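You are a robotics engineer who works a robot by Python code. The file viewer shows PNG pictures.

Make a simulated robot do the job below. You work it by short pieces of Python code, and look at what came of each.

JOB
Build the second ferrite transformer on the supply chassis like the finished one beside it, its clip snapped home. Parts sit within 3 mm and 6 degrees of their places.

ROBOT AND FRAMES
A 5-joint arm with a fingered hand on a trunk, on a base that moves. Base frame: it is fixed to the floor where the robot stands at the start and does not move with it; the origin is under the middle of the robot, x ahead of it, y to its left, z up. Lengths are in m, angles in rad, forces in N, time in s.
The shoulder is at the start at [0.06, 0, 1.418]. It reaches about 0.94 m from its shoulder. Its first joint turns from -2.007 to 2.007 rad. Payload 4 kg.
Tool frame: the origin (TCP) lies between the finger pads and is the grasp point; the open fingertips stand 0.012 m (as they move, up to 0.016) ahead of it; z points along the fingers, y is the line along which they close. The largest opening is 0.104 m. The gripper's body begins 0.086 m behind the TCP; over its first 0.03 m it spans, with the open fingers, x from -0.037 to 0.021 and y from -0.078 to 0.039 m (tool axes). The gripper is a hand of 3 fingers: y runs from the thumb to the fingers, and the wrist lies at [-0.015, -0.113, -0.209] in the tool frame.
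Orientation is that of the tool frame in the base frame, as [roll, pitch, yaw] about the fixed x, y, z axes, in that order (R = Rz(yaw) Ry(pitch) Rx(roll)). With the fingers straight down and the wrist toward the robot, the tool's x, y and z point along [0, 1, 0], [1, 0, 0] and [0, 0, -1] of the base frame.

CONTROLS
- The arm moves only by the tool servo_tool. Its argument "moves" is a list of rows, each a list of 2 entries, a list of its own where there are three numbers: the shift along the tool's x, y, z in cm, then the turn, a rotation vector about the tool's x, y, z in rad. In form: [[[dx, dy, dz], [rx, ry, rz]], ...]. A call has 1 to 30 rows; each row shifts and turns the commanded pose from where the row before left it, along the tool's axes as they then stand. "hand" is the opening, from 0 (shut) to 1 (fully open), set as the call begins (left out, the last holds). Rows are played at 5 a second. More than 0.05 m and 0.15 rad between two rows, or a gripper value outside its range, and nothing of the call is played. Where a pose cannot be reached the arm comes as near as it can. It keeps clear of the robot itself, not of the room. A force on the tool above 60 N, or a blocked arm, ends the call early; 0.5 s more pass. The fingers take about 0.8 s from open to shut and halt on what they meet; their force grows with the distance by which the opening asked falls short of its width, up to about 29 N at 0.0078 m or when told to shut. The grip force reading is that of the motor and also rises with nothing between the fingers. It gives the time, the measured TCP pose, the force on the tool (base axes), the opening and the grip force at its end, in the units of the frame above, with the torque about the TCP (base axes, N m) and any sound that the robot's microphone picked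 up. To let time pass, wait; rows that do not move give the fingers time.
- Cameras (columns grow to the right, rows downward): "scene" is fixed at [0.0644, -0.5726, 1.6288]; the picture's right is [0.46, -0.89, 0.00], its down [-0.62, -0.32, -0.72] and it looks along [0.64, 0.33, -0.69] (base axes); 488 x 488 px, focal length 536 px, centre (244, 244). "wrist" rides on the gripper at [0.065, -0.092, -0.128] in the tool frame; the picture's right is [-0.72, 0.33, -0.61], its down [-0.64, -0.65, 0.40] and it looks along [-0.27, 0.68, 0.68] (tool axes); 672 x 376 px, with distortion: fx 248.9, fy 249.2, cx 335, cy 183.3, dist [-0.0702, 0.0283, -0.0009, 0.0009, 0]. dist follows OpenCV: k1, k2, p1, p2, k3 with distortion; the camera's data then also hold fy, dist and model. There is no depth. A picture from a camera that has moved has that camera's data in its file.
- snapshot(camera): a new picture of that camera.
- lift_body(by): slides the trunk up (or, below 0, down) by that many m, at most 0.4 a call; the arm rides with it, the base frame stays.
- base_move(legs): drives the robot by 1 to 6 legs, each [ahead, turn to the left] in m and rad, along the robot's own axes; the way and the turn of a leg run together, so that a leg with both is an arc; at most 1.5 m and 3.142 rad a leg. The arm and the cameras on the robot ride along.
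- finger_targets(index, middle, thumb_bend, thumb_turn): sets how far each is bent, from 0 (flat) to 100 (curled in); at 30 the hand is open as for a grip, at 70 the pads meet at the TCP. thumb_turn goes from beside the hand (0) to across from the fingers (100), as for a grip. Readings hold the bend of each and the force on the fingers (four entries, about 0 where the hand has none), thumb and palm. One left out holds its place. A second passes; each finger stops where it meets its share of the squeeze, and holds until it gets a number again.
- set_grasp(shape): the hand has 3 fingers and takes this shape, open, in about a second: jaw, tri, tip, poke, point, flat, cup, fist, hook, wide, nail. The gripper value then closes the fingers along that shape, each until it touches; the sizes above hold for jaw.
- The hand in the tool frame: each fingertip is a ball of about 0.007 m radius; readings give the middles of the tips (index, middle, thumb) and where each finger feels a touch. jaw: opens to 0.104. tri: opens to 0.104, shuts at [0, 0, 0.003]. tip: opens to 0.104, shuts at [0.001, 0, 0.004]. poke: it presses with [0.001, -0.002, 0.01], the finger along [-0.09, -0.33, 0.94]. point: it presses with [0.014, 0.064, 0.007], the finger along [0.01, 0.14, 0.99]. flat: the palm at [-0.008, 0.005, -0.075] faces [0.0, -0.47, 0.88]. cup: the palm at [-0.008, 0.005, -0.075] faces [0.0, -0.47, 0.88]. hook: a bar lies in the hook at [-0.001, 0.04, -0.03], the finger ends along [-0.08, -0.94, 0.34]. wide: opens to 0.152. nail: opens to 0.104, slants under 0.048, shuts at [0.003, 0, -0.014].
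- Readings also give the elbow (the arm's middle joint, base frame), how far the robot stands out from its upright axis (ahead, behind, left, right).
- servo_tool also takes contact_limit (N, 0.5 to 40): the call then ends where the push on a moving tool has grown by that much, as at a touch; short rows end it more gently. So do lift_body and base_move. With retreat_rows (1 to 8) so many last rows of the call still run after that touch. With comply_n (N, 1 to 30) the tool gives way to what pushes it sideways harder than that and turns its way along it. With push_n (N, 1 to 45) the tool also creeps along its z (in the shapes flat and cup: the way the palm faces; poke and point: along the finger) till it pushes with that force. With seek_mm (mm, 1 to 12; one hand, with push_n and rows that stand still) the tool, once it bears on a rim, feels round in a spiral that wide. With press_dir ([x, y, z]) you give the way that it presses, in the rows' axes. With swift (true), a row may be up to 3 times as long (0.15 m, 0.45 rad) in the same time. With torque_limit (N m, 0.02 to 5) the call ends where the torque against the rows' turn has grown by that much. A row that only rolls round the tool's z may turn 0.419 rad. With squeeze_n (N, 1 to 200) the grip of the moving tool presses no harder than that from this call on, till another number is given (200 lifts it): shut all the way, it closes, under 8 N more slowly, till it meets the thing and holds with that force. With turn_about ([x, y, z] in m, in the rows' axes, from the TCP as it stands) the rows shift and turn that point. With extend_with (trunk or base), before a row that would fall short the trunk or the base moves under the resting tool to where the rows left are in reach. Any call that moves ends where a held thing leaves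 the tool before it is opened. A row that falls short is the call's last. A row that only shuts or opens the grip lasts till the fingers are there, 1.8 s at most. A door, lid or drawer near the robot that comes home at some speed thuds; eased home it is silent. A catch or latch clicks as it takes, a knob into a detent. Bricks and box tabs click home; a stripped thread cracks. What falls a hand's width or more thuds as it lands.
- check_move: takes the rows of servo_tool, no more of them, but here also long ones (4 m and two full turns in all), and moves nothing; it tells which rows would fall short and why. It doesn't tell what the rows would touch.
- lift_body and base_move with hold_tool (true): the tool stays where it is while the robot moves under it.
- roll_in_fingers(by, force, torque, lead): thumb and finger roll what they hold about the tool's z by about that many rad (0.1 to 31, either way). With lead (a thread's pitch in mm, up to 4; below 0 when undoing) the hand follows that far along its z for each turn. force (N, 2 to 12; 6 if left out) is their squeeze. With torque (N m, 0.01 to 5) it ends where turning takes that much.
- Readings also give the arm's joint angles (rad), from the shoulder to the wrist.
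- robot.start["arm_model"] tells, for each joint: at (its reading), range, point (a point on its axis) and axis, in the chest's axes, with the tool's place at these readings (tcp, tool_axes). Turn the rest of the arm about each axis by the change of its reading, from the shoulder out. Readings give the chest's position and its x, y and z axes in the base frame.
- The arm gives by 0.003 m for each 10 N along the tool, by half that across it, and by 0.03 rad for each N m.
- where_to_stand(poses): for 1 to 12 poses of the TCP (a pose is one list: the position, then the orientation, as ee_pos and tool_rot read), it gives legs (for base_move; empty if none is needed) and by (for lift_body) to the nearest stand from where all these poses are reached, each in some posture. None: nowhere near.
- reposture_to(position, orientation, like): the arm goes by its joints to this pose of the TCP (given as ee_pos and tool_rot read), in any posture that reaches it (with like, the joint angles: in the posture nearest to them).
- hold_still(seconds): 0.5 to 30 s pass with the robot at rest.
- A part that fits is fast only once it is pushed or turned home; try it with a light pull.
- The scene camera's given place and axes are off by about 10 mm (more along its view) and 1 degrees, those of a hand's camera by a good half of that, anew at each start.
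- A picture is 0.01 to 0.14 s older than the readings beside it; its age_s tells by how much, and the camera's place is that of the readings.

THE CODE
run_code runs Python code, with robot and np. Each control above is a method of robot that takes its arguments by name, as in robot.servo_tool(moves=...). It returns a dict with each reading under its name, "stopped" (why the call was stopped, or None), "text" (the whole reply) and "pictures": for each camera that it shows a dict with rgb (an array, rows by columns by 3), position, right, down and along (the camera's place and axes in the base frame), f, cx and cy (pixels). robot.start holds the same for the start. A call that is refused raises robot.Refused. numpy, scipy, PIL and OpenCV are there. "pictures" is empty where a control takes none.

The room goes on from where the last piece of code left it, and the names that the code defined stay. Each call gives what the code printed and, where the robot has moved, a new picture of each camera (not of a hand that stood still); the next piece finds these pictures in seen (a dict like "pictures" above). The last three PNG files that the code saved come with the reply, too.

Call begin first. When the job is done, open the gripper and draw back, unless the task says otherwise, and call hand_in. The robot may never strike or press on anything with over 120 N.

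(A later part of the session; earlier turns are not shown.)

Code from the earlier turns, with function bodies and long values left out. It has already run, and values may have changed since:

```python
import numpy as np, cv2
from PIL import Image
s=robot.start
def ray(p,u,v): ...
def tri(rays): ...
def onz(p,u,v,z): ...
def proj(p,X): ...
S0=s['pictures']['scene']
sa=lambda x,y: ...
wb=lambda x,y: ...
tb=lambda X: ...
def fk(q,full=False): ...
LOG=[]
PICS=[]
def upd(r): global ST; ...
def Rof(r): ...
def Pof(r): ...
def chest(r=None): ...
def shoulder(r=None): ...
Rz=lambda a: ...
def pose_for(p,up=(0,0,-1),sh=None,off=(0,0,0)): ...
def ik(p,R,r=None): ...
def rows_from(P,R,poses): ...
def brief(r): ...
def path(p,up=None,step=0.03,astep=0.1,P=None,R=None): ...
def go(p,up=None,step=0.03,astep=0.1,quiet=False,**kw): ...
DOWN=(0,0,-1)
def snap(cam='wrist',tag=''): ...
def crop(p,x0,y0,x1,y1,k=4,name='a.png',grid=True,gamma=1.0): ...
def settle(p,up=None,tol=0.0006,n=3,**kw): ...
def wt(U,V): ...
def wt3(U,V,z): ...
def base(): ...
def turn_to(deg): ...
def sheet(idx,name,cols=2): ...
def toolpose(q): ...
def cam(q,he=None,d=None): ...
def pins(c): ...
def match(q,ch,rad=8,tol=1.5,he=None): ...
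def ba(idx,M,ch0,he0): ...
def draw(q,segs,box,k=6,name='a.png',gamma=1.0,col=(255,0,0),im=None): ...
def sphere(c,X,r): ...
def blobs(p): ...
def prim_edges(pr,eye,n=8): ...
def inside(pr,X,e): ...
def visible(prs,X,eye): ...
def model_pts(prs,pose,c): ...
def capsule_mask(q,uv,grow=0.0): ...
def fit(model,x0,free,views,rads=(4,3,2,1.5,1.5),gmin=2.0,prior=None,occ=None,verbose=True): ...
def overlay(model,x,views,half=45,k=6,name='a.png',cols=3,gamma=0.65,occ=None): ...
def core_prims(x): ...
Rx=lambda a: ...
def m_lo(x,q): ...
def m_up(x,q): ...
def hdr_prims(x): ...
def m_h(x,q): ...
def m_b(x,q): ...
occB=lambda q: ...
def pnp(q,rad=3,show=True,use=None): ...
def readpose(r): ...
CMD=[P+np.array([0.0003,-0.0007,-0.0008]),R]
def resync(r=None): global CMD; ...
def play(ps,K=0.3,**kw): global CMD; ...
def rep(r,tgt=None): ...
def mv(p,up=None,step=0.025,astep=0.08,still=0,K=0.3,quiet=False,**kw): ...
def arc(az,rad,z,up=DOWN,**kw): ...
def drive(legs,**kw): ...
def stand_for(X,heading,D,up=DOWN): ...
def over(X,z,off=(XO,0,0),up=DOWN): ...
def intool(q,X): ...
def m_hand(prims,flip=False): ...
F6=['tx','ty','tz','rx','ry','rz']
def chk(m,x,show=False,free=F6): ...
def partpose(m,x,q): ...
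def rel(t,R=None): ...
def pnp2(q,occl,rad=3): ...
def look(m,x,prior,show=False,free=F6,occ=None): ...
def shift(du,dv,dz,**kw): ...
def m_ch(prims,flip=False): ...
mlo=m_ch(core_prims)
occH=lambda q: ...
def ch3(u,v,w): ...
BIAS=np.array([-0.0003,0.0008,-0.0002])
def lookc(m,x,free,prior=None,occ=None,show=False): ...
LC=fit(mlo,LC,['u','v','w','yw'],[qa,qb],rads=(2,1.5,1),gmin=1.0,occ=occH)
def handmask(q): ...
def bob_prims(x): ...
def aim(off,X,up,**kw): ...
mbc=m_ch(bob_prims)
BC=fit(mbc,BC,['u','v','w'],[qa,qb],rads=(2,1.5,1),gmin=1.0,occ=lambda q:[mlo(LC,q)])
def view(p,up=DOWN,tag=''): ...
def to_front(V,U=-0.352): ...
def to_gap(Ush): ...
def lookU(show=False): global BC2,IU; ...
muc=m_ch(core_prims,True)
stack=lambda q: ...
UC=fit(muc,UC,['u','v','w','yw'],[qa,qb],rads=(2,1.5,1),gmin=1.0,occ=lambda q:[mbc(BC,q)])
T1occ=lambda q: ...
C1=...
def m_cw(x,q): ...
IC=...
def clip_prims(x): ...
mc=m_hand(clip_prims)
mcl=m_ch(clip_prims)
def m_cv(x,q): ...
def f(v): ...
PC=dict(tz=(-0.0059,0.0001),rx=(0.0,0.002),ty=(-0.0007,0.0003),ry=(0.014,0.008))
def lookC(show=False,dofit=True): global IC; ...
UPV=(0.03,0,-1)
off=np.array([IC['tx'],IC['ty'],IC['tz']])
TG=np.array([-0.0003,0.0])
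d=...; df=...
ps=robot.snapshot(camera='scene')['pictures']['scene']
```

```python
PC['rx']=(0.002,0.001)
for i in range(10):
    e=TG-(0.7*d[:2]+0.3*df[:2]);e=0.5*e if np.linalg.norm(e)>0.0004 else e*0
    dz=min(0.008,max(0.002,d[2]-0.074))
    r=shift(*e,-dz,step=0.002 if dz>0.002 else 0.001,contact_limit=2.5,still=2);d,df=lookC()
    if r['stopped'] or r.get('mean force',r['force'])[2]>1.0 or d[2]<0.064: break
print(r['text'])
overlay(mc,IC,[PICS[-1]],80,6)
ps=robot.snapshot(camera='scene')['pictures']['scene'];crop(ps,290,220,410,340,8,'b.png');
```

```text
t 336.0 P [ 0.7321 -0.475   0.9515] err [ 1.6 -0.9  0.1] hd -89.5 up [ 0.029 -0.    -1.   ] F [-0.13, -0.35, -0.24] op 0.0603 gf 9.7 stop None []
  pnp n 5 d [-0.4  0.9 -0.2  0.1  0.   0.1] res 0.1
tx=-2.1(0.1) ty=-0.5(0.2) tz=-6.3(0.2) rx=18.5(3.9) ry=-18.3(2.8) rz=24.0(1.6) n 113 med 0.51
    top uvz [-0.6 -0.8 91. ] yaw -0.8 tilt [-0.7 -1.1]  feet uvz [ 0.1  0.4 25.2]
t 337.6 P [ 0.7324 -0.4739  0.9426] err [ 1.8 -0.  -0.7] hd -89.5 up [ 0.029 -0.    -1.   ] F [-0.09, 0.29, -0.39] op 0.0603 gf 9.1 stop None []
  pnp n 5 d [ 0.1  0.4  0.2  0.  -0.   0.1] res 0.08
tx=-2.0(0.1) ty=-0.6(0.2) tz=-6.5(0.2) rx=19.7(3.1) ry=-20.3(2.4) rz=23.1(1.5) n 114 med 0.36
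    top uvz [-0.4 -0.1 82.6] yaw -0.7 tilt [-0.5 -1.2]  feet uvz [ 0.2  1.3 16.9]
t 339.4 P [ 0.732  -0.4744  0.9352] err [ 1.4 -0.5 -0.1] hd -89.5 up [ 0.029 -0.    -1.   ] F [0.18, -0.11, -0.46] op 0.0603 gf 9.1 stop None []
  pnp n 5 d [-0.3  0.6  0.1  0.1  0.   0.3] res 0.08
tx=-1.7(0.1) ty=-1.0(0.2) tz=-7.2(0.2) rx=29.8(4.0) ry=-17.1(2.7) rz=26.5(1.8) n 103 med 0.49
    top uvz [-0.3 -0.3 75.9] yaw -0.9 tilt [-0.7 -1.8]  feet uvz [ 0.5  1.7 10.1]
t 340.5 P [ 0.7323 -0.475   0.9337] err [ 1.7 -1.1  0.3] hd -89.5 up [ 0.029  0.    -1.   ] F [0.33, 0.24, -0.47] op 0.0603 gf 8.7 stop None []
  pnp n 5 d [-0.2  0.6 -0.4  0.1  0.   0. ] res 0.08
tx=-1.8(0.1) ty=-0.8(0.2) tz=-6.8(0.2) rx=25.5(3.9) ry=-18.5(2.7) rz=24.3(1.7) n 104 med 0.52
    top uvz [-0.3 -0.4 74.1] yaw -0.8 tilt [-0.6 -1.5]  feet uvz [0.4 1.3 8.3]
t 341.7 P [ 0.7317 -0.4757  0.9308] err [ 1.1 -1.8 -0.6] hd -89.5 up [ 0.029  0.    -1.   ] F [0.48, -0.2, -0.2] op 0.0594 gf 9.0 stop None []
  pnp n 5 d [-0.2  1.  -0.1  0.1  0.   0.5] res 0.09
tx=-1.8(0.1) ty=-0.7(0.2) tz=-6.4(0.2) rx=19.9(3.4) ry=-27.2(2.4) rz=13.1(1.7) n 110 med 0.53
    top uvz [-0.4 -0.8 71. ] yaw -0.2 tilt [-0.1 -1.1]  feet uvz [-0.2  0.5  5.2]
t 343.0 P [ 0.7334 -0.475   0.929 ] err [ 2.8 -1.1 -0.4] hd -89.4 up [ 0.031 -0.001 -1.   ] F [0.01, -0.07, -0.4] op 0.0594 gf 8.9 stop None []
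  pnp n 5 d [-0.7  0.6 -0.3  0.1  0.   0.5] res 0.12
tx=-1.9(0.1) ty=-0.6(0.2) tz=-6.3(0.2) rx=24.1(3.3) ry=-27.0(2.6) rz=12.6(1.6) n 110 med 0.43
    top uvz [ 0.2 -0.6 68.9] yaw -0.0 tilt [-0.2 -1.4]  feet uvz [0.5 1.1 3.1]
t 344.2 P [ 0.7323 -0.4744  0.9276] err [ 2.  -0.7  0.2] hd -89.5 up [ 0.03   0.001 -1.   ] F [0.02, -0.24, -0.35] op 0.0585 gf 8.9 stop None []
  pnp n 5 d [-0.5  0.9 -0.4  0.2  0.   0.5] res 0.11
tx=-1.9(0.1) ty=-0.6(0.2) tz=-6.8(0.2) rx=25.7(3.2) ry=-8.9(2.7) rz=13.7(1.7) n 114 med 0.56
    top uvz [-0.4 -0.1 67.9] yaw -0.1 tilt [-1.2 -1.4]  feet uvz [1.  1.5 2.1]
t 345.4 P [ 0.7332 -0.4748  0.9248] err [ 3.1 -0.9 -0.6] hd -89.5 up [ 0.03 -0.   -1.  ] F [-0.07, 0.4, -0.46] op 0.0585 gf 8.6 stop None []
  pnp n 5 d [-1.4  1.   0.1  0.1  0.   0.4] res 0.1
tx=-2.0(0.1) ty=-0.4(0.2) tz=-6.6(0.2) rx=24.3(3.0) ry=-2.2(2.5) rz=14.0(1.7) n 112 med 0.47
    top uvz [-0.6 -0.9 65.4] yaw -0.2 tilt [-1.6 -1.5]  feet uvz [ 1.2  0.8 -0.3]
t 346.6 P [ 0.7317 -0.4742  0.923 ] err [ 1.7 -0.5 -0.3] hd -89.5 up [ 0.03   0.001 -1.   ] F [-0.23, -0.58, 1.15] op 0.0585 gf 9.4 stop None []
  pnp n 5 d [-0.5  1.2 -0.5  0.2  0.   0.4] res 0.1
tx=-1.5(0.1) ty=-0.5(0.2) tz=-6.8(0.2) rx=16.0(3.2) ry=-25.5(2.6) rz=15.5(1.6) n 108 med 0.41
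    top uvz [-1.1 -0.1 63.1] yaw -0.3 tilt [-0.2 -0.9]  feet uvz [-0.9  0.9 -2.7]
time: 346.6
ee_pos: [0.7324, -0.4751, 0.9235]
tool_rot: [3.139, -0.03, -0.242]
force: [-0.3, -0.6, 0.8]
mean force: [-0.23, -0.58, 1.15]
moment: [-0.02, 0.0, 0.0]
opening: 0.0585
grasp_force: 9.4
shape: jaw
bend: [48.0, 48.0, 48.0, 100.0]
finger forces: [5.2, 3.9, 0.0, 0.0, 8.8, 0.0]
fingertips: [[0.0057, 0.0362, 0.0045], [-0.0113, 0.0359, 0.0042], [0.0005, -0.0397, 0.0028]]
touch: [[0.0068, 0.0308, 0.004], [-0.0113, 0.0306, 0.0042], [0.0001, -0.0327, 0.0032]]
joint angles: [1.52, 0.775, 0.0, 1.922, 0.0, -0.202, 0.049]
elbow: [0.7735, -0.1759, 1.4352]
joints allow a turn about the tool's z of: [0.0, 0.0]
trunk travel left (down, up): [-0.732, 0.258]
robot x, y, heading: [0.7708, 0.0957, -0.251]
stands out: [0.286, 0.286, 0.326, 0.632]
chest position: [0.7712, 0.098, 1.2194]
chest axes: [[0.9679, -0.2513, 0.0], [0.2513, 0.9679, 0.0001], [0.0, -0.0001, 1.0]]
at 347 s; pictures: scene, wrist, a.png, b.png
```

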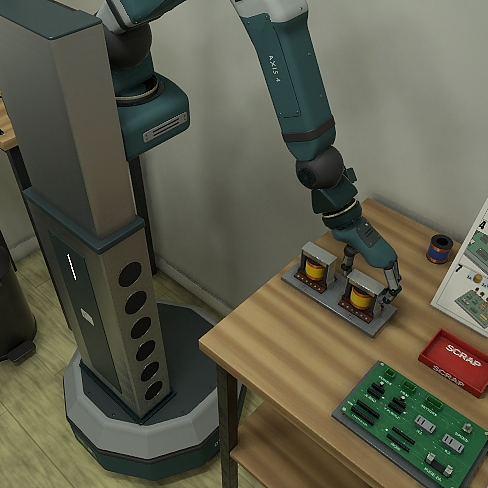

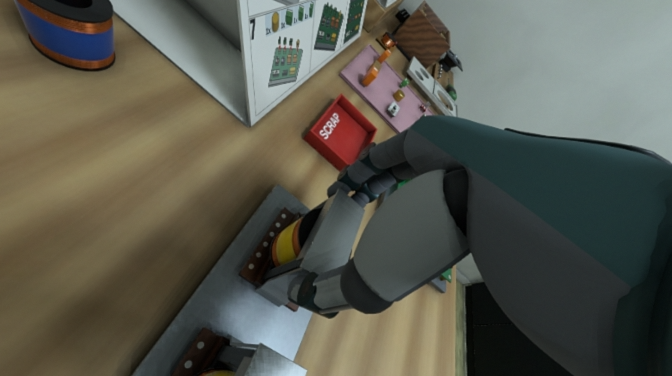

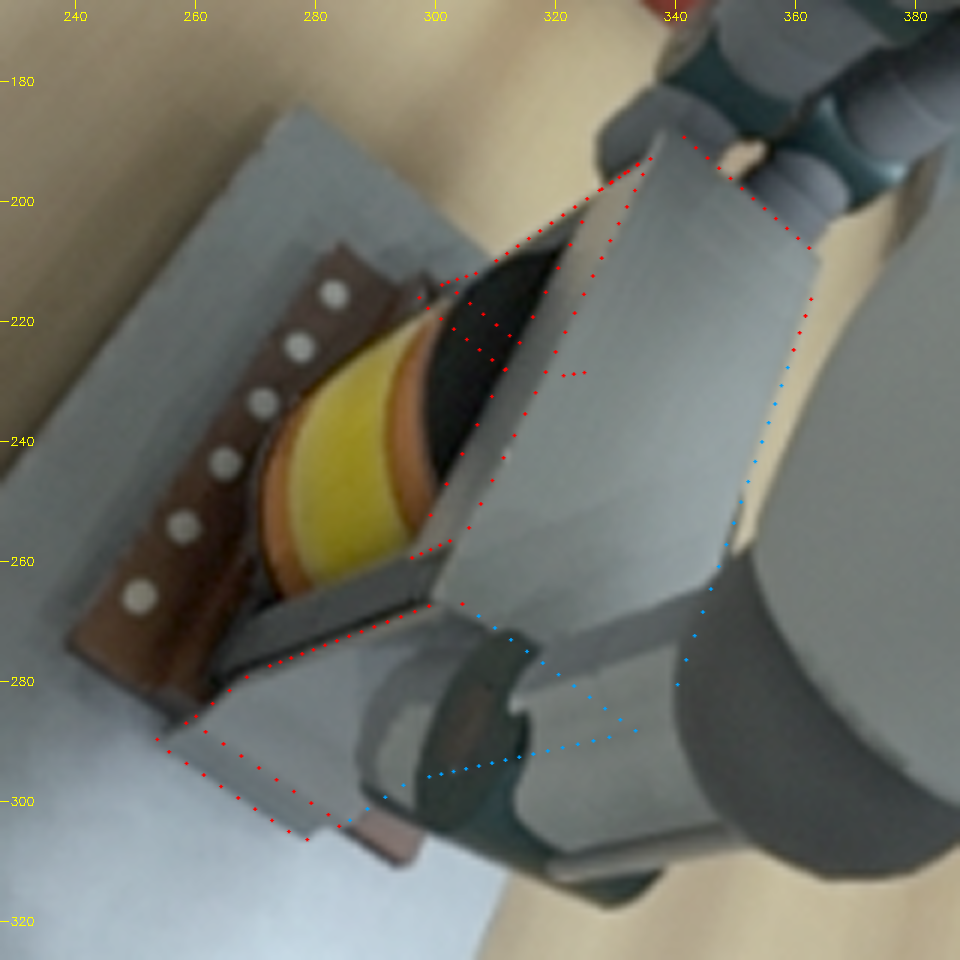

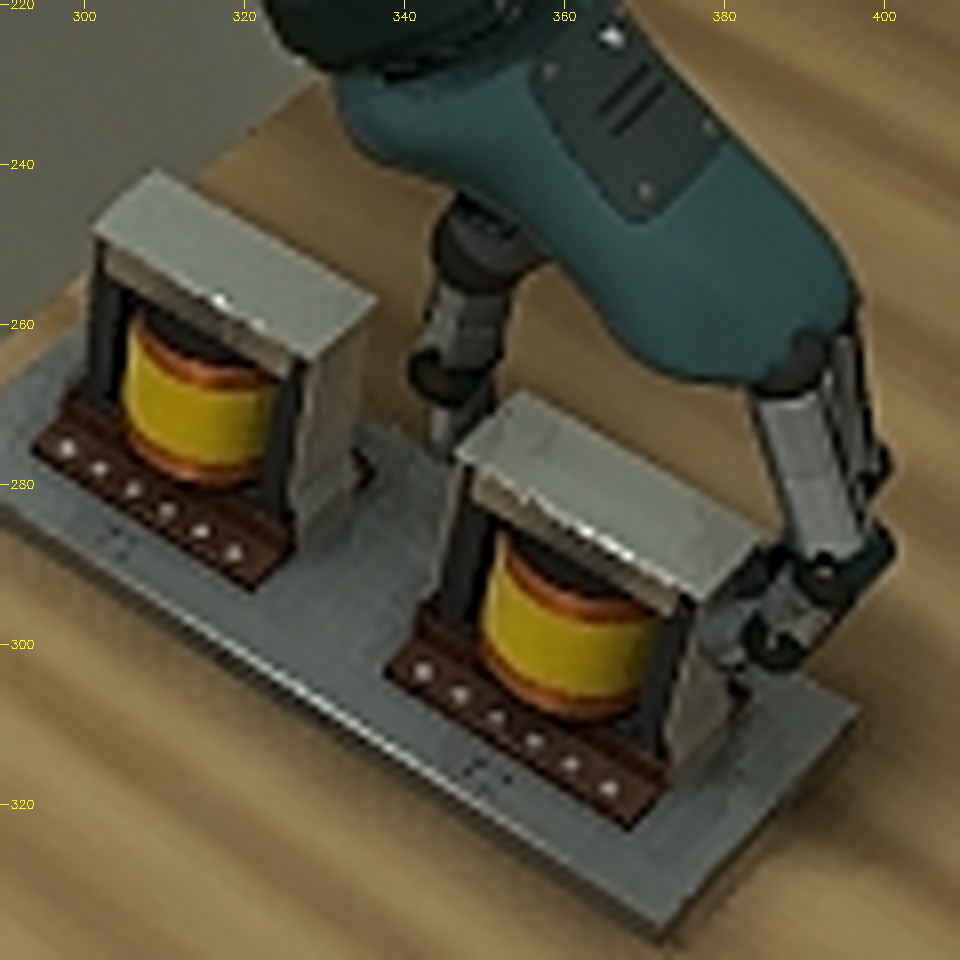

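```python
r=shift(0.0004,0,0,still=4,hand=0.73);print([k for k in r if k not in s])
r=shift(0,0,0.035,step=0.007,contact_limit=3,still=1)
UPV=DOWN
C2=dict(C1,u=0,v=0,w=0.0635,yw=0,ru=0,rv=0)
def survey():
    qs=[]
    for p_,up in((ch3(0.0,0.0,0.105),DOWN),(ch3(-0.075,0.03,0.115),DOWN),(ch3(-0.10,0.07,0.115),DOWN)):
        q=view(p_,up);pnp2(q,stack(q)+[mcl(C2,q),mcl(C1,q)]+T1occ(q));qs.append(q)
    return qs
QS1=survey()
C2=fit(mcl,C2,['u','v','w','yw'],QS1,rads=(2,1.5,1),gmin=1.0,occ=stack)
C1b=fit(mcl,C1,['u','v','w','yw'],QS1[1:],rads=(2,1.5,1),gmin=1.0,occ=T1occ)
overlay(mcl,C2,QS1,75,3,'a.png');Image.fromarray(cv2.resize(QS1[2]['rgb'][:,:400],None,fx=3,fy=3,interpolation=cv2.INTER_CUBIC)).save('b.png')
```

```text
t 348.4 P [ 0.7317 -0.4741  0.9228] err [ 1.3 -0.3 -0.6] hd -89.5 up [ 0.03 -0.   -1.  ] F [0.18, 0.14, -0.07] op 0.0759 gf 0.0 stop None []
['mean force', "joints allow a turn about the tool's z of"]
t 350.2 P [ 0.7312 -0.4741  0.9574] err [ 0.8 -0.3 -1. ] hd -89.5 up [ 0.03   0.001 -1.   ] F [-0.3, -1.4, -0.7] op 0.0759 gf 0.0 stop None []
t 351.0 P [ 0.7313 -0.4728  0.9686] err [ 0.4 -0.1 -2.4] hd -86.9 up [-0.002 -0.002 -1.   ] F [-0.16, 0.12, -0.07] op 0.0759 gf 0.1 stop None []
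  pic 129
  pnp n 5 d [ 0.1  1.2 -0.6  0.1 -0.   0. ] res 0.1
t 352.2 P [ 0.6685 -0.4241  0.9792] err [ 2.8  0.8 -1.8] hd -95.1 up [ 0.003  0.001 -1.   ] F [-0.09, 0.4, 0.12] op 0.0759 gf 0.1 stop None []
  pic 130
  pnp n 6 d [ 0.   0.3 -0.4 -0.   0.1  1.7] res 0.13
t 353.1 P [ 0.6536 -0.3809  0.9821] err [ 2.2 -1.   1.1] hd -98.3 up [ 0.002  0.003 -1.   ] F [0.23, 0.39, 0.26] op 0.0759 gf 0.1 stop None []
  pic 131
  pnp n 7 d [-0.3 -0.2 -0.2 -0.  -0.1  1.1] res 0.1
u=-0.9(0.0) v=0.6(0.1) w=63.3(0.1) yw=2.4(1.1) n 386 med 0.47
u=0.1(0.0) v=103.6(0.0) w=64.0(0.2) yw=0.5(1.4) n 151 med 0.43
at 353 s; pictures: scene, wrist, a.png, b.png
```

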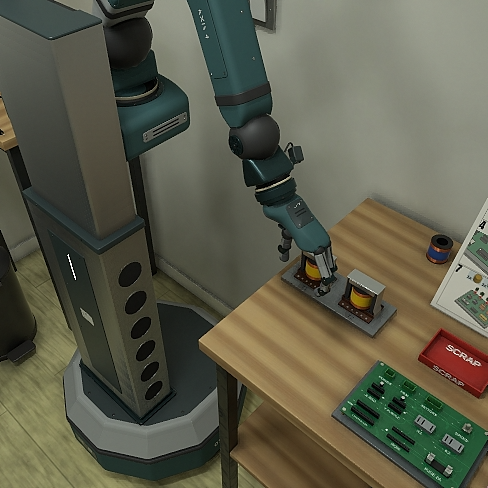

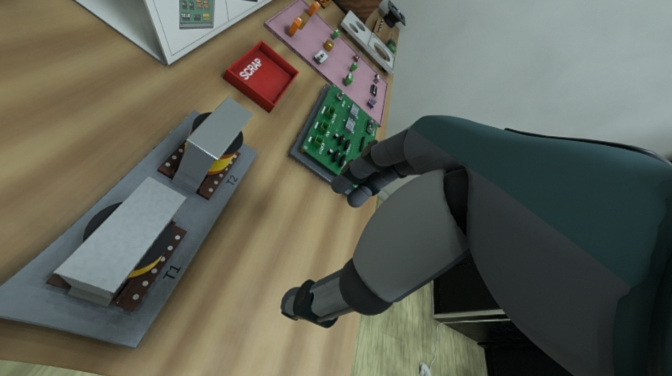

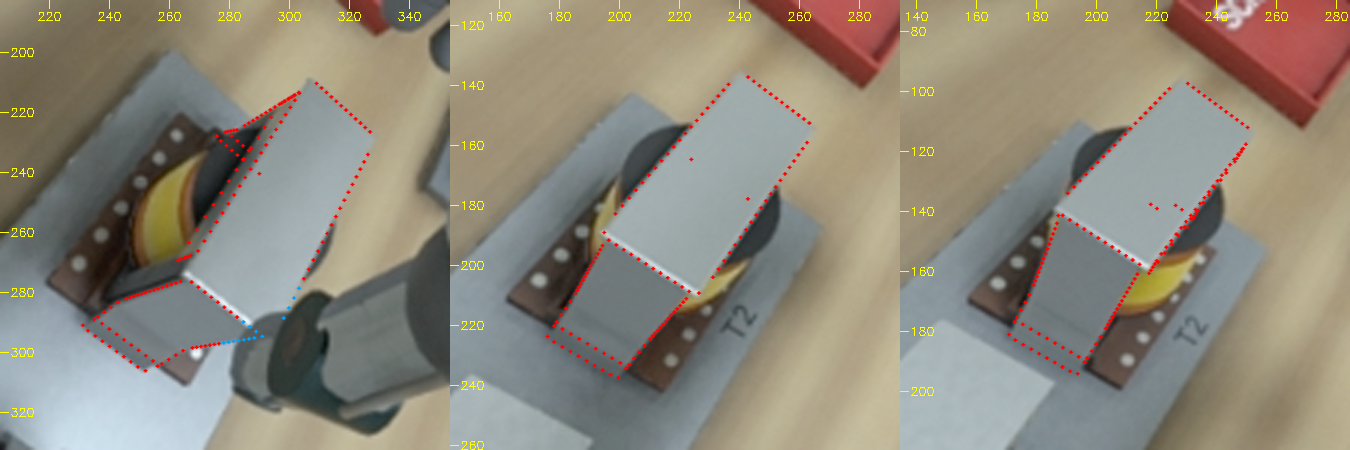

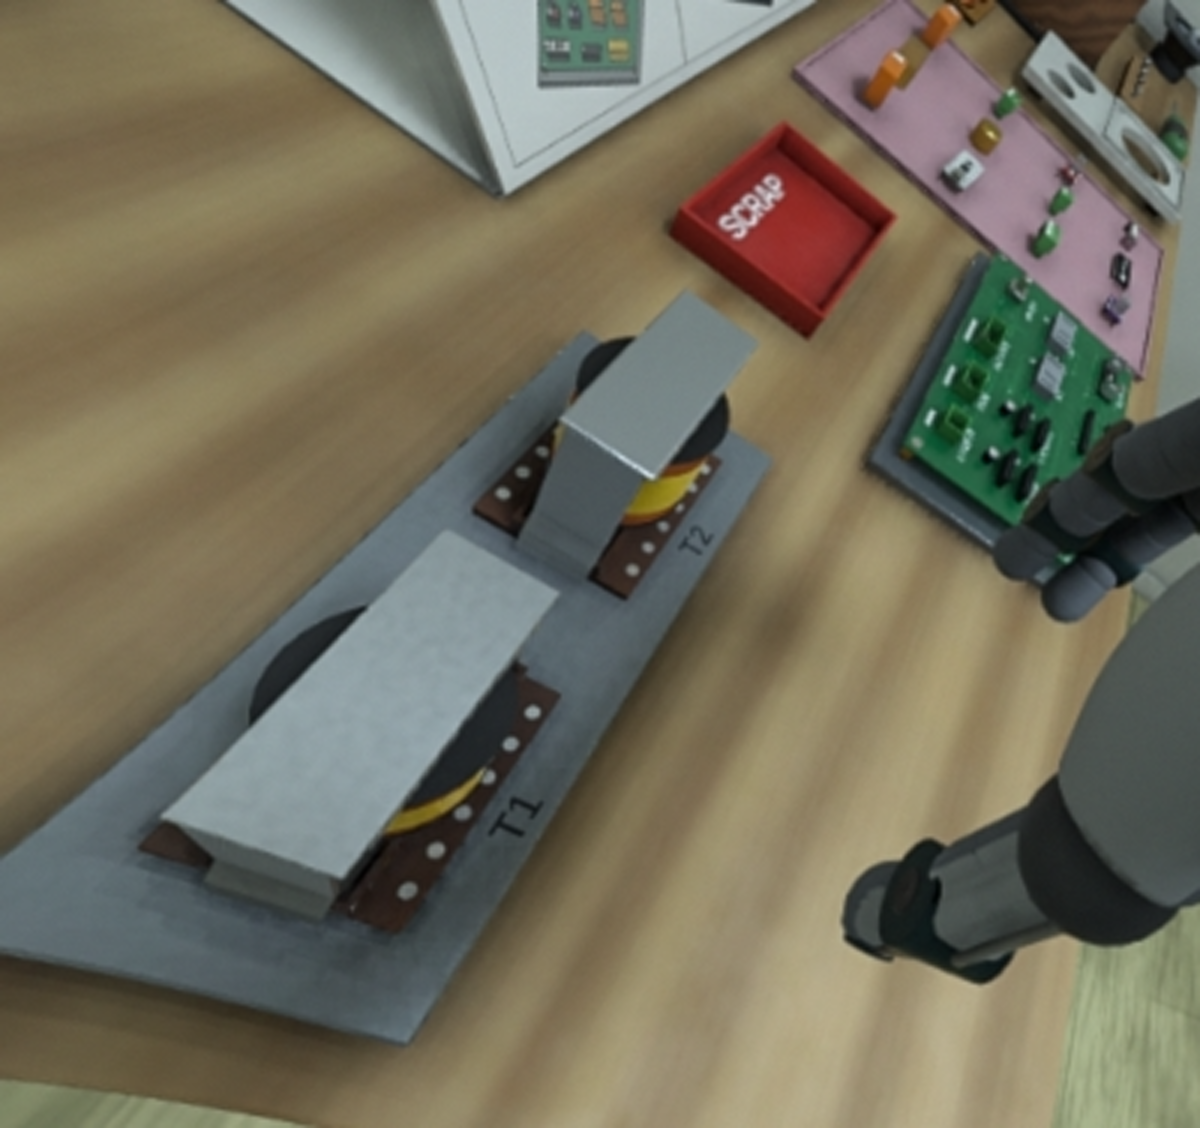

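```python
allkeys=set().union(*[set(l) for l in LOG]);print(allkeys-set(s))
print([ (l['time'],[ln for ln in l['text'].split('\n') if any(w in ln.lower() for w in('click','sound','thud','hear','snap'))]) for l in LOG if any(w in l['text'].lower() for w in('click','sound','thud','hear','snap'))])
mv(ch3(-0.0005,0.0,0.125),DOWN)
r=upd(robot.set_grasp(shape='poke'));resync();print(r['text'])
```

```text
{'stopped in row 3', 'stopped in row 5', 'touch', 'mean force', "joints allow a turn about the tool's z of", 'out of reach, approached as far as the arm can'}
[]
t 354.6 P [ 0.7311 -0.473   0.9894] err [ 0.8 -0.4 -1.6] hd -87.0 up [ 0. -0. -1.] F [0.1, -0.6, 0.8] op 0.0759 gf 0.1 stop None []
time: 356.2
ee_pos: [0.7316, -0.4738, 0.9894]
tool_rot: [3.14, 0.0, -0.198]
force: [0.5, 1.3, -0.6]
moment: [-0.02, 0.04, 0.0]
opening: 0.0
grasp_force: 0.0
shape: poke
bend: [66.0, 90.0, 100.0, 94.0]
finger forces: [0.0, 0.1, 0.0, 0.0, 0.0, 0.0]
fingertips: [[0.0012, 0.0071, 0.0052], [-0.0084, -0.0042, -0.0418], [0.0111, -0.0003, -0.0395]]
joint angles: [1.515, 0.613, 0.0, 1.951, 0.0, -0.07, 0.0]
elbow: [0.7855, -0.1398, 1.4731]
trunk travel left (down, up): [-0.732, 0.258]
robot x, y, heading: [0.7708, 0.0957, -0.251]
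stands out: [0.286, 0.286, 0.326, 0.608]
chest position: [0.7712, 0.098, 1.2194]
chest axes: [[0.9679, -0.2514, 0.0], [0.2514, 0.9679, 0.0001], [0.0, -0.0001, 1.0]]
at 356 s; pictures: scene, wrist
```

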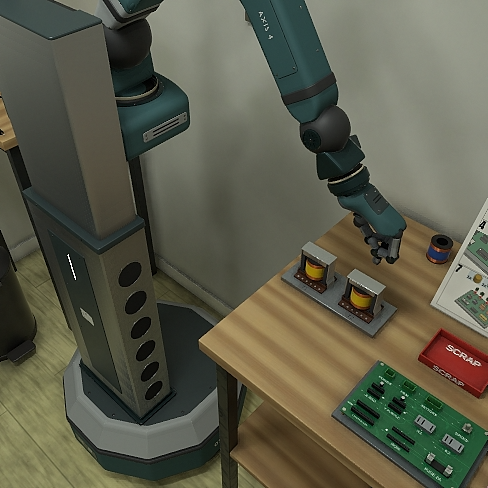

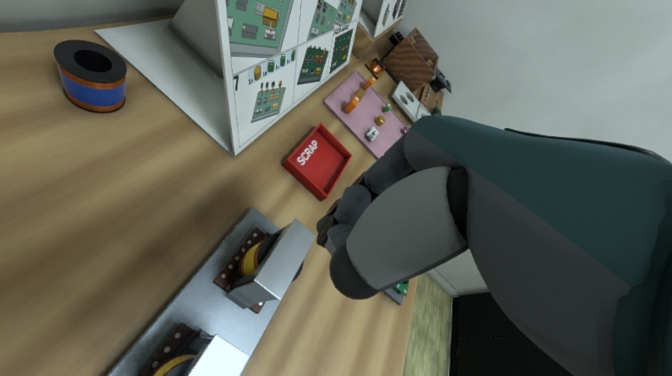

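```python
tip=np.array([0.0016,0.0071,0.0122])
aim(tip,ch3(-0.0006,0.0003,0.070)-BIAS,DOWN,step=0.008,contact_limit=3,still=2,K=0.3)
q=snap();pnp(q,3,use=np.arange(6,12));c=cam(q);print('tip',rel(c['P']+c['R']@tip)[1])
r=shift(0,0,-0.010,step=0.001,contact_limit=3)
def heard(r): return [ln for ln in r['text'].split('\n') if any(w in ln.lower() for w in('click','sound','thud','hear','snap','crack'))]
print(heard(r),r.get('touch'))
for i in range(6):
    ps=path(CMD[0]+[0,0,-0.0015],DOWN,0.00075,0.1,*CMD);ps+=[ps[-1]]*3
    r=upd(robot.servo_tool(moves=rows_from(*CMD,ps)));CMD=list(ps[-1]);rep(r);print('   ',r['finger forces'],r['fingertips'][0],r.get('touch'),heard(r))
    if heard(r) or r['stopped'] or r.get('mean force',r['force'])[2]>20: break
```

```text
t 358.6 P [ 0.7301 -0.4652  0.9507] err [-0.4  0.6  2.3] hd -87.5 up [ 0.001 -0.    -1.   ] F [-0.05, 0.17, -0.17] op 0.0 gf 0.1 stop None []
  pnp n 6 d [-0.6  0.5  0.   0.   0.1  0. ] res 0.08
tip uvz [-0.9  0.6 72.2]
t 361.3 P [ 0.7285 -0.4655  0.9421] err [-1.9  0.1  3. ] hd -87.5 up [ 0.001  0.    -1.   ] F [-0.7, -0.8, 2.5] op 0.0 gf 0.0 stop None []
[] [[0.0051, 0.0024, 0.0108], None, None]
t 362.8 P [ 0.7302 -0.4658  0.9412]  hd -87.5 up [ 0.001  0.002 -1.   ] F [1.75, -1.69, 5.96] op 0.0 gf 0.0 stop None [('heard', 'snap')]
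    [5.9, 0.0, 0.1, 0.0, 0.0, 0.0] [0.002, -0.0011, 0.0019] [[0.0052, 0.0026, 0.0103], None, None] ['heard: snap']
at 363 s; pictures: scene, wrist
```

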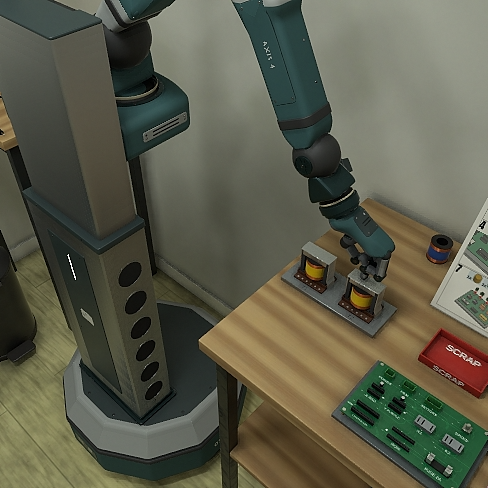

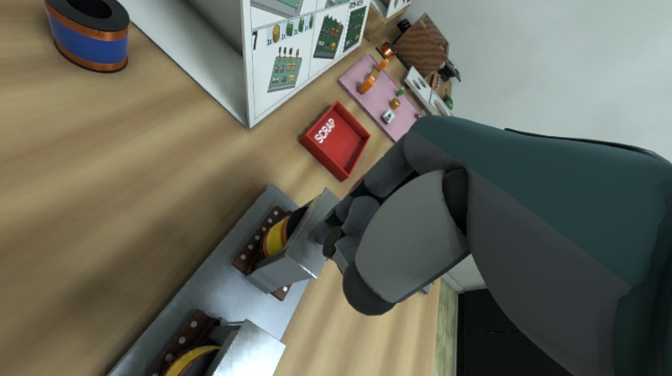

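```python
for i in range(4):
    ps=path(CMD[0]+[0,0,-0.0012],DOWN,0.0006,0.1,*CMD);ps+=[ps[-1]]*3
    r=upd(robot.servo_tool(moves=rows_from(*CMD,ps)));CMD=list(ps[-1]);rep(r);print('   ',r['finger forces'],r['fingertips'][0],r.get('touch'),heard(r))
    if r['stopped'] or r.get('mean force',r['force'])[2]>11.5: break
r=shift(0,0,0.012,step=0.003,still=1);print(heard(r))
r=shift(0,0,0.04,step=0.01,still=1);resync()
r=upd(robot.set_grasp(shape='jaw'));resync()
mv(CMD[0],DOWN,still=4,hand=0.76)
QS2=survey()
C2=fit(mcl,C2,['u','v','w','yw'],QS2,rads=(2,1.5,1),gmin=1.0,occ=stack)
C2t=fit(mcl,C2,['u','v','w','yw','ru','rv'],QS2,rads=(1.5,1),gmin=1.0,occ=stack)
C1b=fit(mcl,C1,['u','v','w','yw'],QS2[1:],rads=(2,1.5,1),gmin=1.0,occ=T1occ)
overlay(mcl,C2,QS2,75,3,'a.png')
```

```text
t 364.3 P [ 0.7303 -0.4647  0.9419]  hd -87.5 up [ 0.002  0.003 -1.   ] F [1.16, 0.91, 10.31] op 0.0 gf 0.1 stop None []
    [9.7, 0.1, 0.0, 0.1, 0.0, 0.1] [0.0027, -0.0008, 0.0035] [[0.0054, 0.0033, 0.0113], None, None] []
t 365.4 P [ 0.7305 -0.4641  0.9418]  hd -87.5 up [ 0.001  0.004 -1.   ] F [2.12, 1.62, 12.6] op 0.0 gf 0.0 stop None []
    [12.7, 0.1, 0.0, 0.0, 0.0, 0.0] [0.0027, -0.0008, 0.0035] [[0.0045, 0.0048, 0.0111], None, None] []
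t 366.8 P [ 0.7296 -0.4657  0.9493] err [-0.8 -0.1  2.1] hd -87.5 up [ 0.001 -0.    -1.   ] F [0.7, 0.5, -0.1] op 0.0 gf 0.1 stop None []
[]
t 368.2 P [ 0.7305 -0.465   0.9878] err [0.1 0.6 0.6] hd -87.5 up [ 0.002 -0.003 -1.   ] F [0.3, 0.5, 0.1] op 0.0 gf 0.1 stop None []
t 370.3 P [ 0.7303 -0.4653  0.9881] err [0. 0. 0.] hd -87.5 up [ 0.002 -0.001 -1.   ] F [0.31, -0.17, 0.09] op 0.0789 gf 0.1 stop None []
t 371.1 P [ 0.7299 -0.4723  0.9716] err [-0.9  0.4  0.6] hd -87.0 up [-0.002 -0.002 -1.   ] F [-0.21, 0.03, 0.02] op 0.0788 gf 0.0 stop None []
  pic 133
  pnp n 5 d [-0.5  1.2 -0.3  0.1  0.1  0.1] res 0.06
t 372.4 P [ 0.6652 -0.4248  0.9799] err [-0.4  0.1 -1.1] hd -95.2 up [ 0.001  0.001 -1.   ] F [-0.32, 0.11, -0.33] op 0.0788 gf 0.1 stop None []
  pic 134
  pnp n 6 d [-0.4  0.3  1.1 -0.   0.   1.5] res 0.1
t 373.2 P [ 0.6496 -0.38    0.9808] err [-1.8 -0.1 -0.2] hd -98.4 up [-0.001  0.003 -1.   ] F [-0.13, 0.28, 0.2] op 0.0788 gf 0.1 stop None []
  pic 135
  pnp n 7 d [ 0.   0.7  0.6  0.  -0.2  1.2] res 0.09
u=0.1(0.0) v=0.2(0.1) w=63.9(0.1) yw=1.3(1.1) n 385 med 0.55
u=0.1(0.0) v=0.1(0.1) w=63.8(0.1) yw=-0.7(1.3) ru=2.2(1.4) rv=3.9(1.4) n 384 med 0.54
u=0.2(0.0) v=103.6(0.0) w=63.7(0.2) yw=1.8(1.6) n 148 med 0.58
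at 373 s; pictures: scene, wrist, a.png
```

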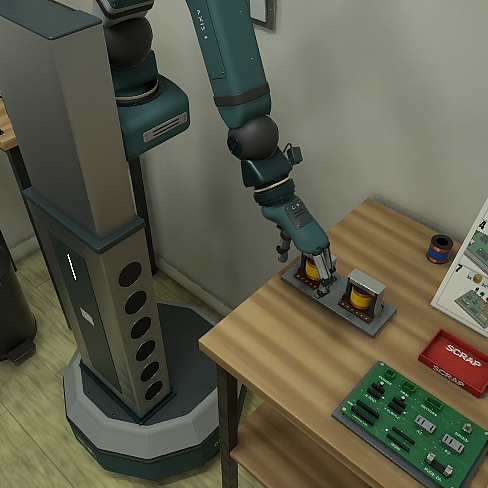

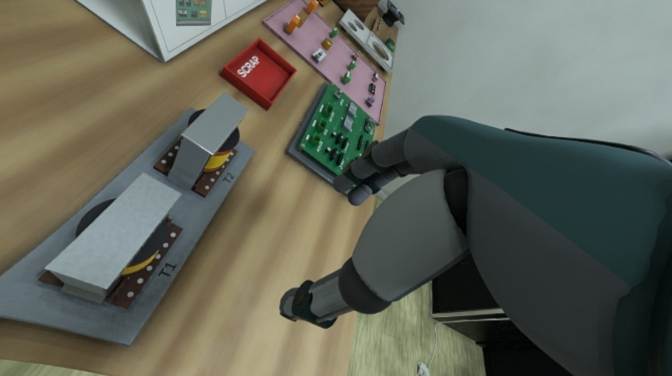

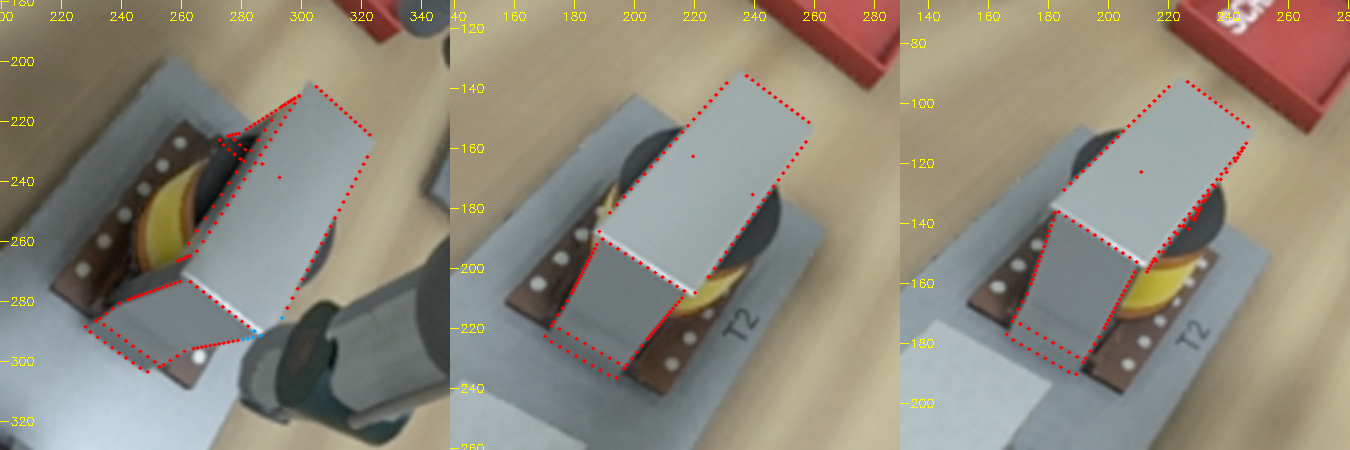

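```python
UPV=(0.03,0,-1);off=np.array([-0.002,-0.001,-0.006])
mv(ch3(0,0,0.11),DOWN)
aim(off,ch3(0,0,0.095)-BIAS,UPV,step=0.01,still=1,K=0.4)
aim(off,ch3(0,0,0.0638)-BIAS,UPV,step=0.005,contact_limit=2.5,still=2,K=0.3)
r=shift(0,0,0,still=7,hand=0,squeeze_n=8);print(r['finger forces'],r.get('touch'),heard(r))
for i in range(4):
    ps=path(CMD[0]+[0,0,0.0008],UPV,0.0004,0.1,*CMD);ps+=[ps[-1]]*3
    r=upd(robot.servo_tool(moves=rows_from(*CMD,ps)));CMD=list(ps[-1]);rep(r);print(heard(r))
    if r['stopped'] or r.get('mean force',r['force'])[2]<-1.8: break
q=handmask(snap());pnp2(q,stack(q)+[mcl(C2,q)]);Cp=fit(mcl,C2,['w'],[q],rads=(3,2,1),gmin=1.0,occ=stack)
r=shift(0,0,-0.0008*(i+1),still=2)
r=shift(0,0,0,still=4,hand=0.76);print(heard(r))
r=shift(0,0,0.05,step=0.008,contact_limit=3,still=1);print(heard(r))
```

```text
t 375.3 P [ 0.7336 -0.4741  0.977 ] err [ 2.8 -1.5  1. ] hd -86.8 up [ 0.    -0.005 -1.   ] F [0.2, -0.4, -0.4] op 0.0788 gf 0.0 stop None []
t 377.1 P [ 0.7324 -0.475   0.9555] err [-0.6 -0.   0.2] hd -89.2 up [ 0.027 -0.001 -1.   ] F [0.2, -0.7, 1.0] op 0.0788 gf 0.0 stop None []
t 379.2 P [ 0.7321 -0.4746  0.924 ] err [-1.   0.4 -0.1] hd -89.2 up [ 0.027 -0.001 -1.   ] F [0.15, 0.11, -0.06] op 0.0788 gf 0.0 stop None []
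t 380.8 P [ 0.732  -0.4745  0.9239] err [-0.8  0.3 -0.2] hd -89.1 up [ 0.027 -0.002 -1.   ] F [-0.25, 0.05, 0.02] op 0.0602 gf 7.8 stop None []
[4.4, 3.1, 0.0, 0.0, 7.7, 0.0] [[0.0058, 0.0312, 0.0043], [-0.0106, 0.0307, 0.0042], [0.0, -0.0326, 0.0025]] []
t 382.1 P [ 0.732  -0.4742  0.9238]  hd -89.1 up [ 0.027 -0.004 -1.   ] F [0.0, -0.39, -0.93] op 0.0602 gf 8.0 stop None []
[]
t 383.4 P [ 0.7319 -0.4742  0.9238]  hd -89.1 up [ 0.027 -0.004 -1.   ] F [-0.24, 0.33, -1.25] op 0.0602 gf 7.9 stop None []
[]
t 384.7 P [ 0.732  -0.4743  0.9242]  hd -89.1 up [ 0.027 -0.005 -1.   ] F [-0.58, 0.78, -3.96] op 0.06 gf 7.7 stop None []
[]
  pnp n 5 d [ 0.4  0.8  0.1  0.  -0.   0.2] res 0.05
w=63.9(0.1) n 112 med 0.79
t 385.4 P [ 0.7319 -0.4748  0.9242] err [-0.8 -0.   0.2] hd -89.1 up [ 0.027 -0.003 -1.   ] F [-0.16, 1.5, 0.15] op 0.0601 gf 8.1 stop None []
t 387.2 P [ 0.732  -0.4747  0.924 ] err [-0.8  0.1 -0.1] hd -89.2 up [ 0.027 -0.    -1.   ] F [-0.07, 0.05, 0.27] op 0.0806 gf 0.2 stop None []
[]
t 389.6 P [ 0.7322 -0.4735  0.9735] err [-0.6  1.3 -0.5] hd -89.2 up [ 0.027 -0.001 -1.   ] F [0.0, -0.5, 0.3] op 0.0806 gf 0.1 stop None []
[]
at 390 s; pictures: scene, wrist
```

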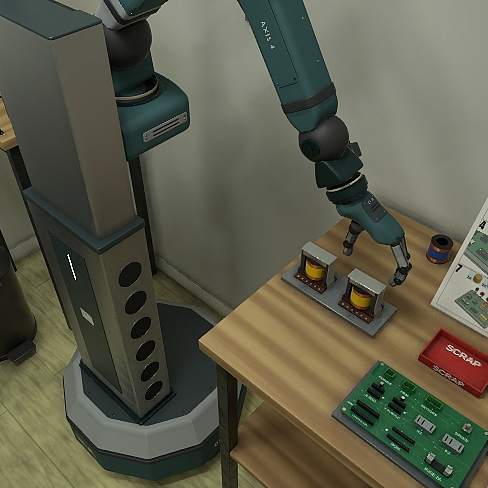

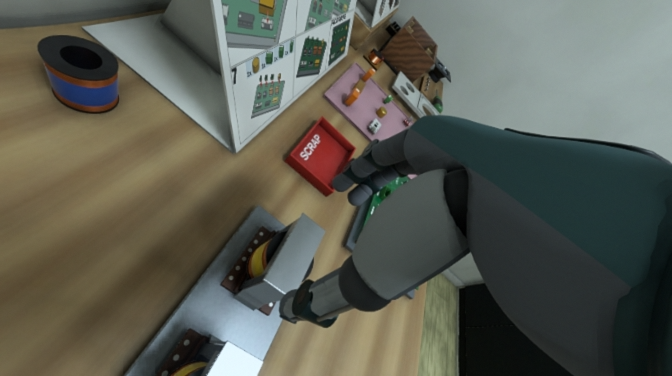

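```python
UPV=DOWN
mv(CMD[0]+[0,0,0.05],DOWN,hand=1.0);arc(-90,0.48,1.04)
drive([[-0.21,0]])
q=view(wt3(0.07,-0.10,0.99));pnp(q,3,use=np.r_[0:6,12:18])
q2=view(wt3(0.05,-0.12,0.94));pnp(q2,3,use=np.r_[0:6,12:18])
Cf=fit(mcl,C2,['u','v','w','yw'],[q,q2],rads=(2,1.5,1),gmin=1.0,occ=stack)
Bf=fit(mbc,BC,['u','v','w'],[q,q2],rads=(2,1.5,1),gmin=1.0,occ=lambda q:[mlo(LC,q),muc(UC,q),mcl(C2,q)])
crop(q2,0,0,300,220,4,'b.png',gamma=0.8)
arc(-90,0.42,1.06);drive([[-0.2,0]])
ps=robot.snapshot(camera='scene')['pictures']['scene']
Image.fromarray(np.hstack([crop(S0,250,180,488,440,3,None),crop(ps,250,180,488,440,3,None)])).save('a.png')
print([(l['time'],l['heard']) for l in LOG if 'heard' in l], max(np.linalg.norm(l['force']) for l in LOG))
```

```text
t 390.5 P [ 0.7323 -0.4727  1.0247] err [-0.5  2.1  0.7] hd -86.9 up [ 0.     0.002 -1.   ] F [0.6, 0.2, -0.3] op 0.0959 gf 0.0 stop None []
t 391.8 P [ 0.7097 -0.38    1.0393] err [ 0.2  1.9 -0.7] hd -91.7 up [-0.002  0.002 -1.   ] F [0.0, 0.3, -0.2] op 0.0959 gf 0.0 stop None []
base [-0.0611  0.3876] 0.03 stop None op 0.0959 gf 0.2
t 395.1 P [ 0.5702 -0.3549  0.9895] err [-1.2 -1.5 -0.5] hd -83.6 up [-0.003 -0.002 -1.   ] F [0.84, -0.08, 0.39] op 0.0959 gf 0.1 stop None []
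  pic 137
  pnp n 12 d [-0.   0.   0.1 -0.6  0.1  0.9] res 0.09
t 396.6 P [ 0.548  -0.3673  0.9394] err [ 1.1  0.5 -0.6] hd -86.2 up [ 0.001 -0.004 -1.   ] F [-0.21, 0.0, 0.1] op 0.0959 gf 0.1 stop None []
  pic 138
  pnp n 6 d [ 0.9 -0.1  0.8 -0.4 -0.1  0.5] res 0.07
u=0.7(0.2) v=-0.5(0.2) w=63.2(0.2) yw=14.5(1.6) n 224 med 0.63
u=-0.9(0.2) v=1.0(0.3) w=8.8(0.3) n 92 med 0.49
t 399.6 P [ 0.5197 -0.272   1.0577] err [ 0.3 -0.1 -2.3] hd -92.2 up [-0.002 -0.    -1.   ] F [-0.9, 0.2, -0.3] op 0.0959 gf 0.1 stop None []
base [-0.2606  0.3858] 0.09 stop None op 0.0959 gf 0.1
[(362.8, 'snap')] 14.000357138301865
at 402 s; pictures: scene, wrist, b.png, a.png
```

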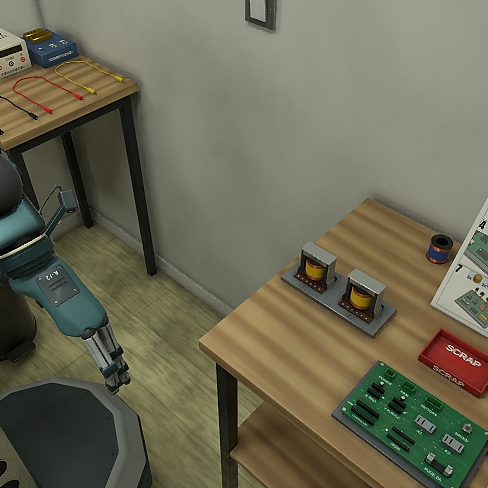

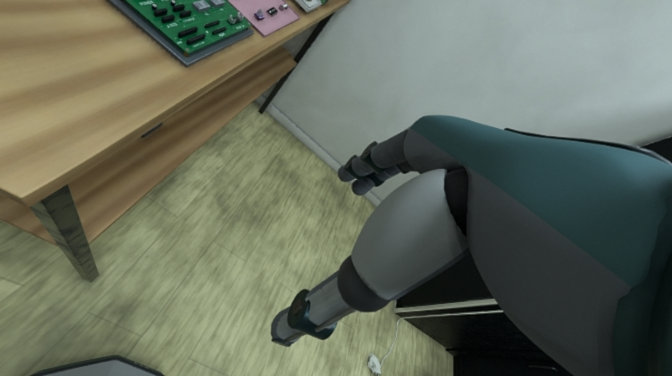

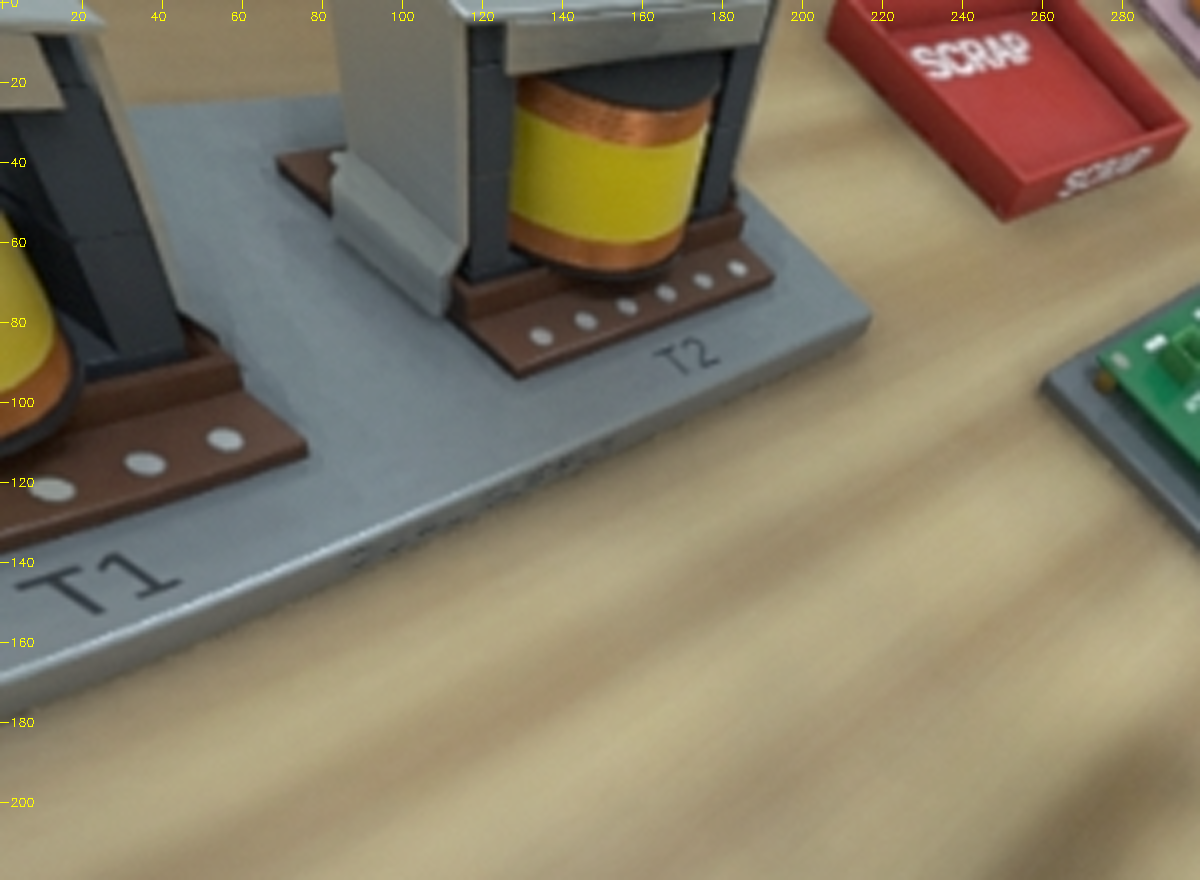

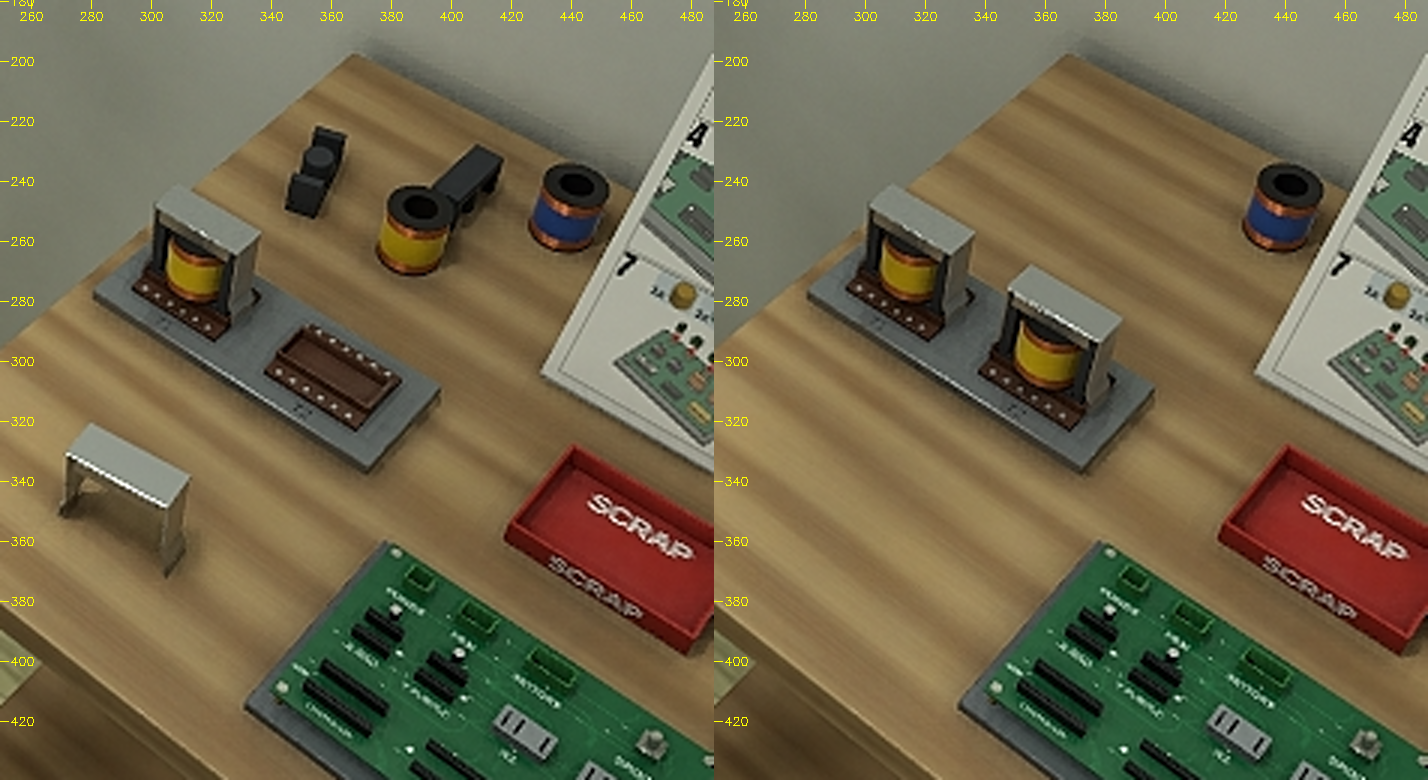

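Request:
hand_in()

```text
Handed in.
```

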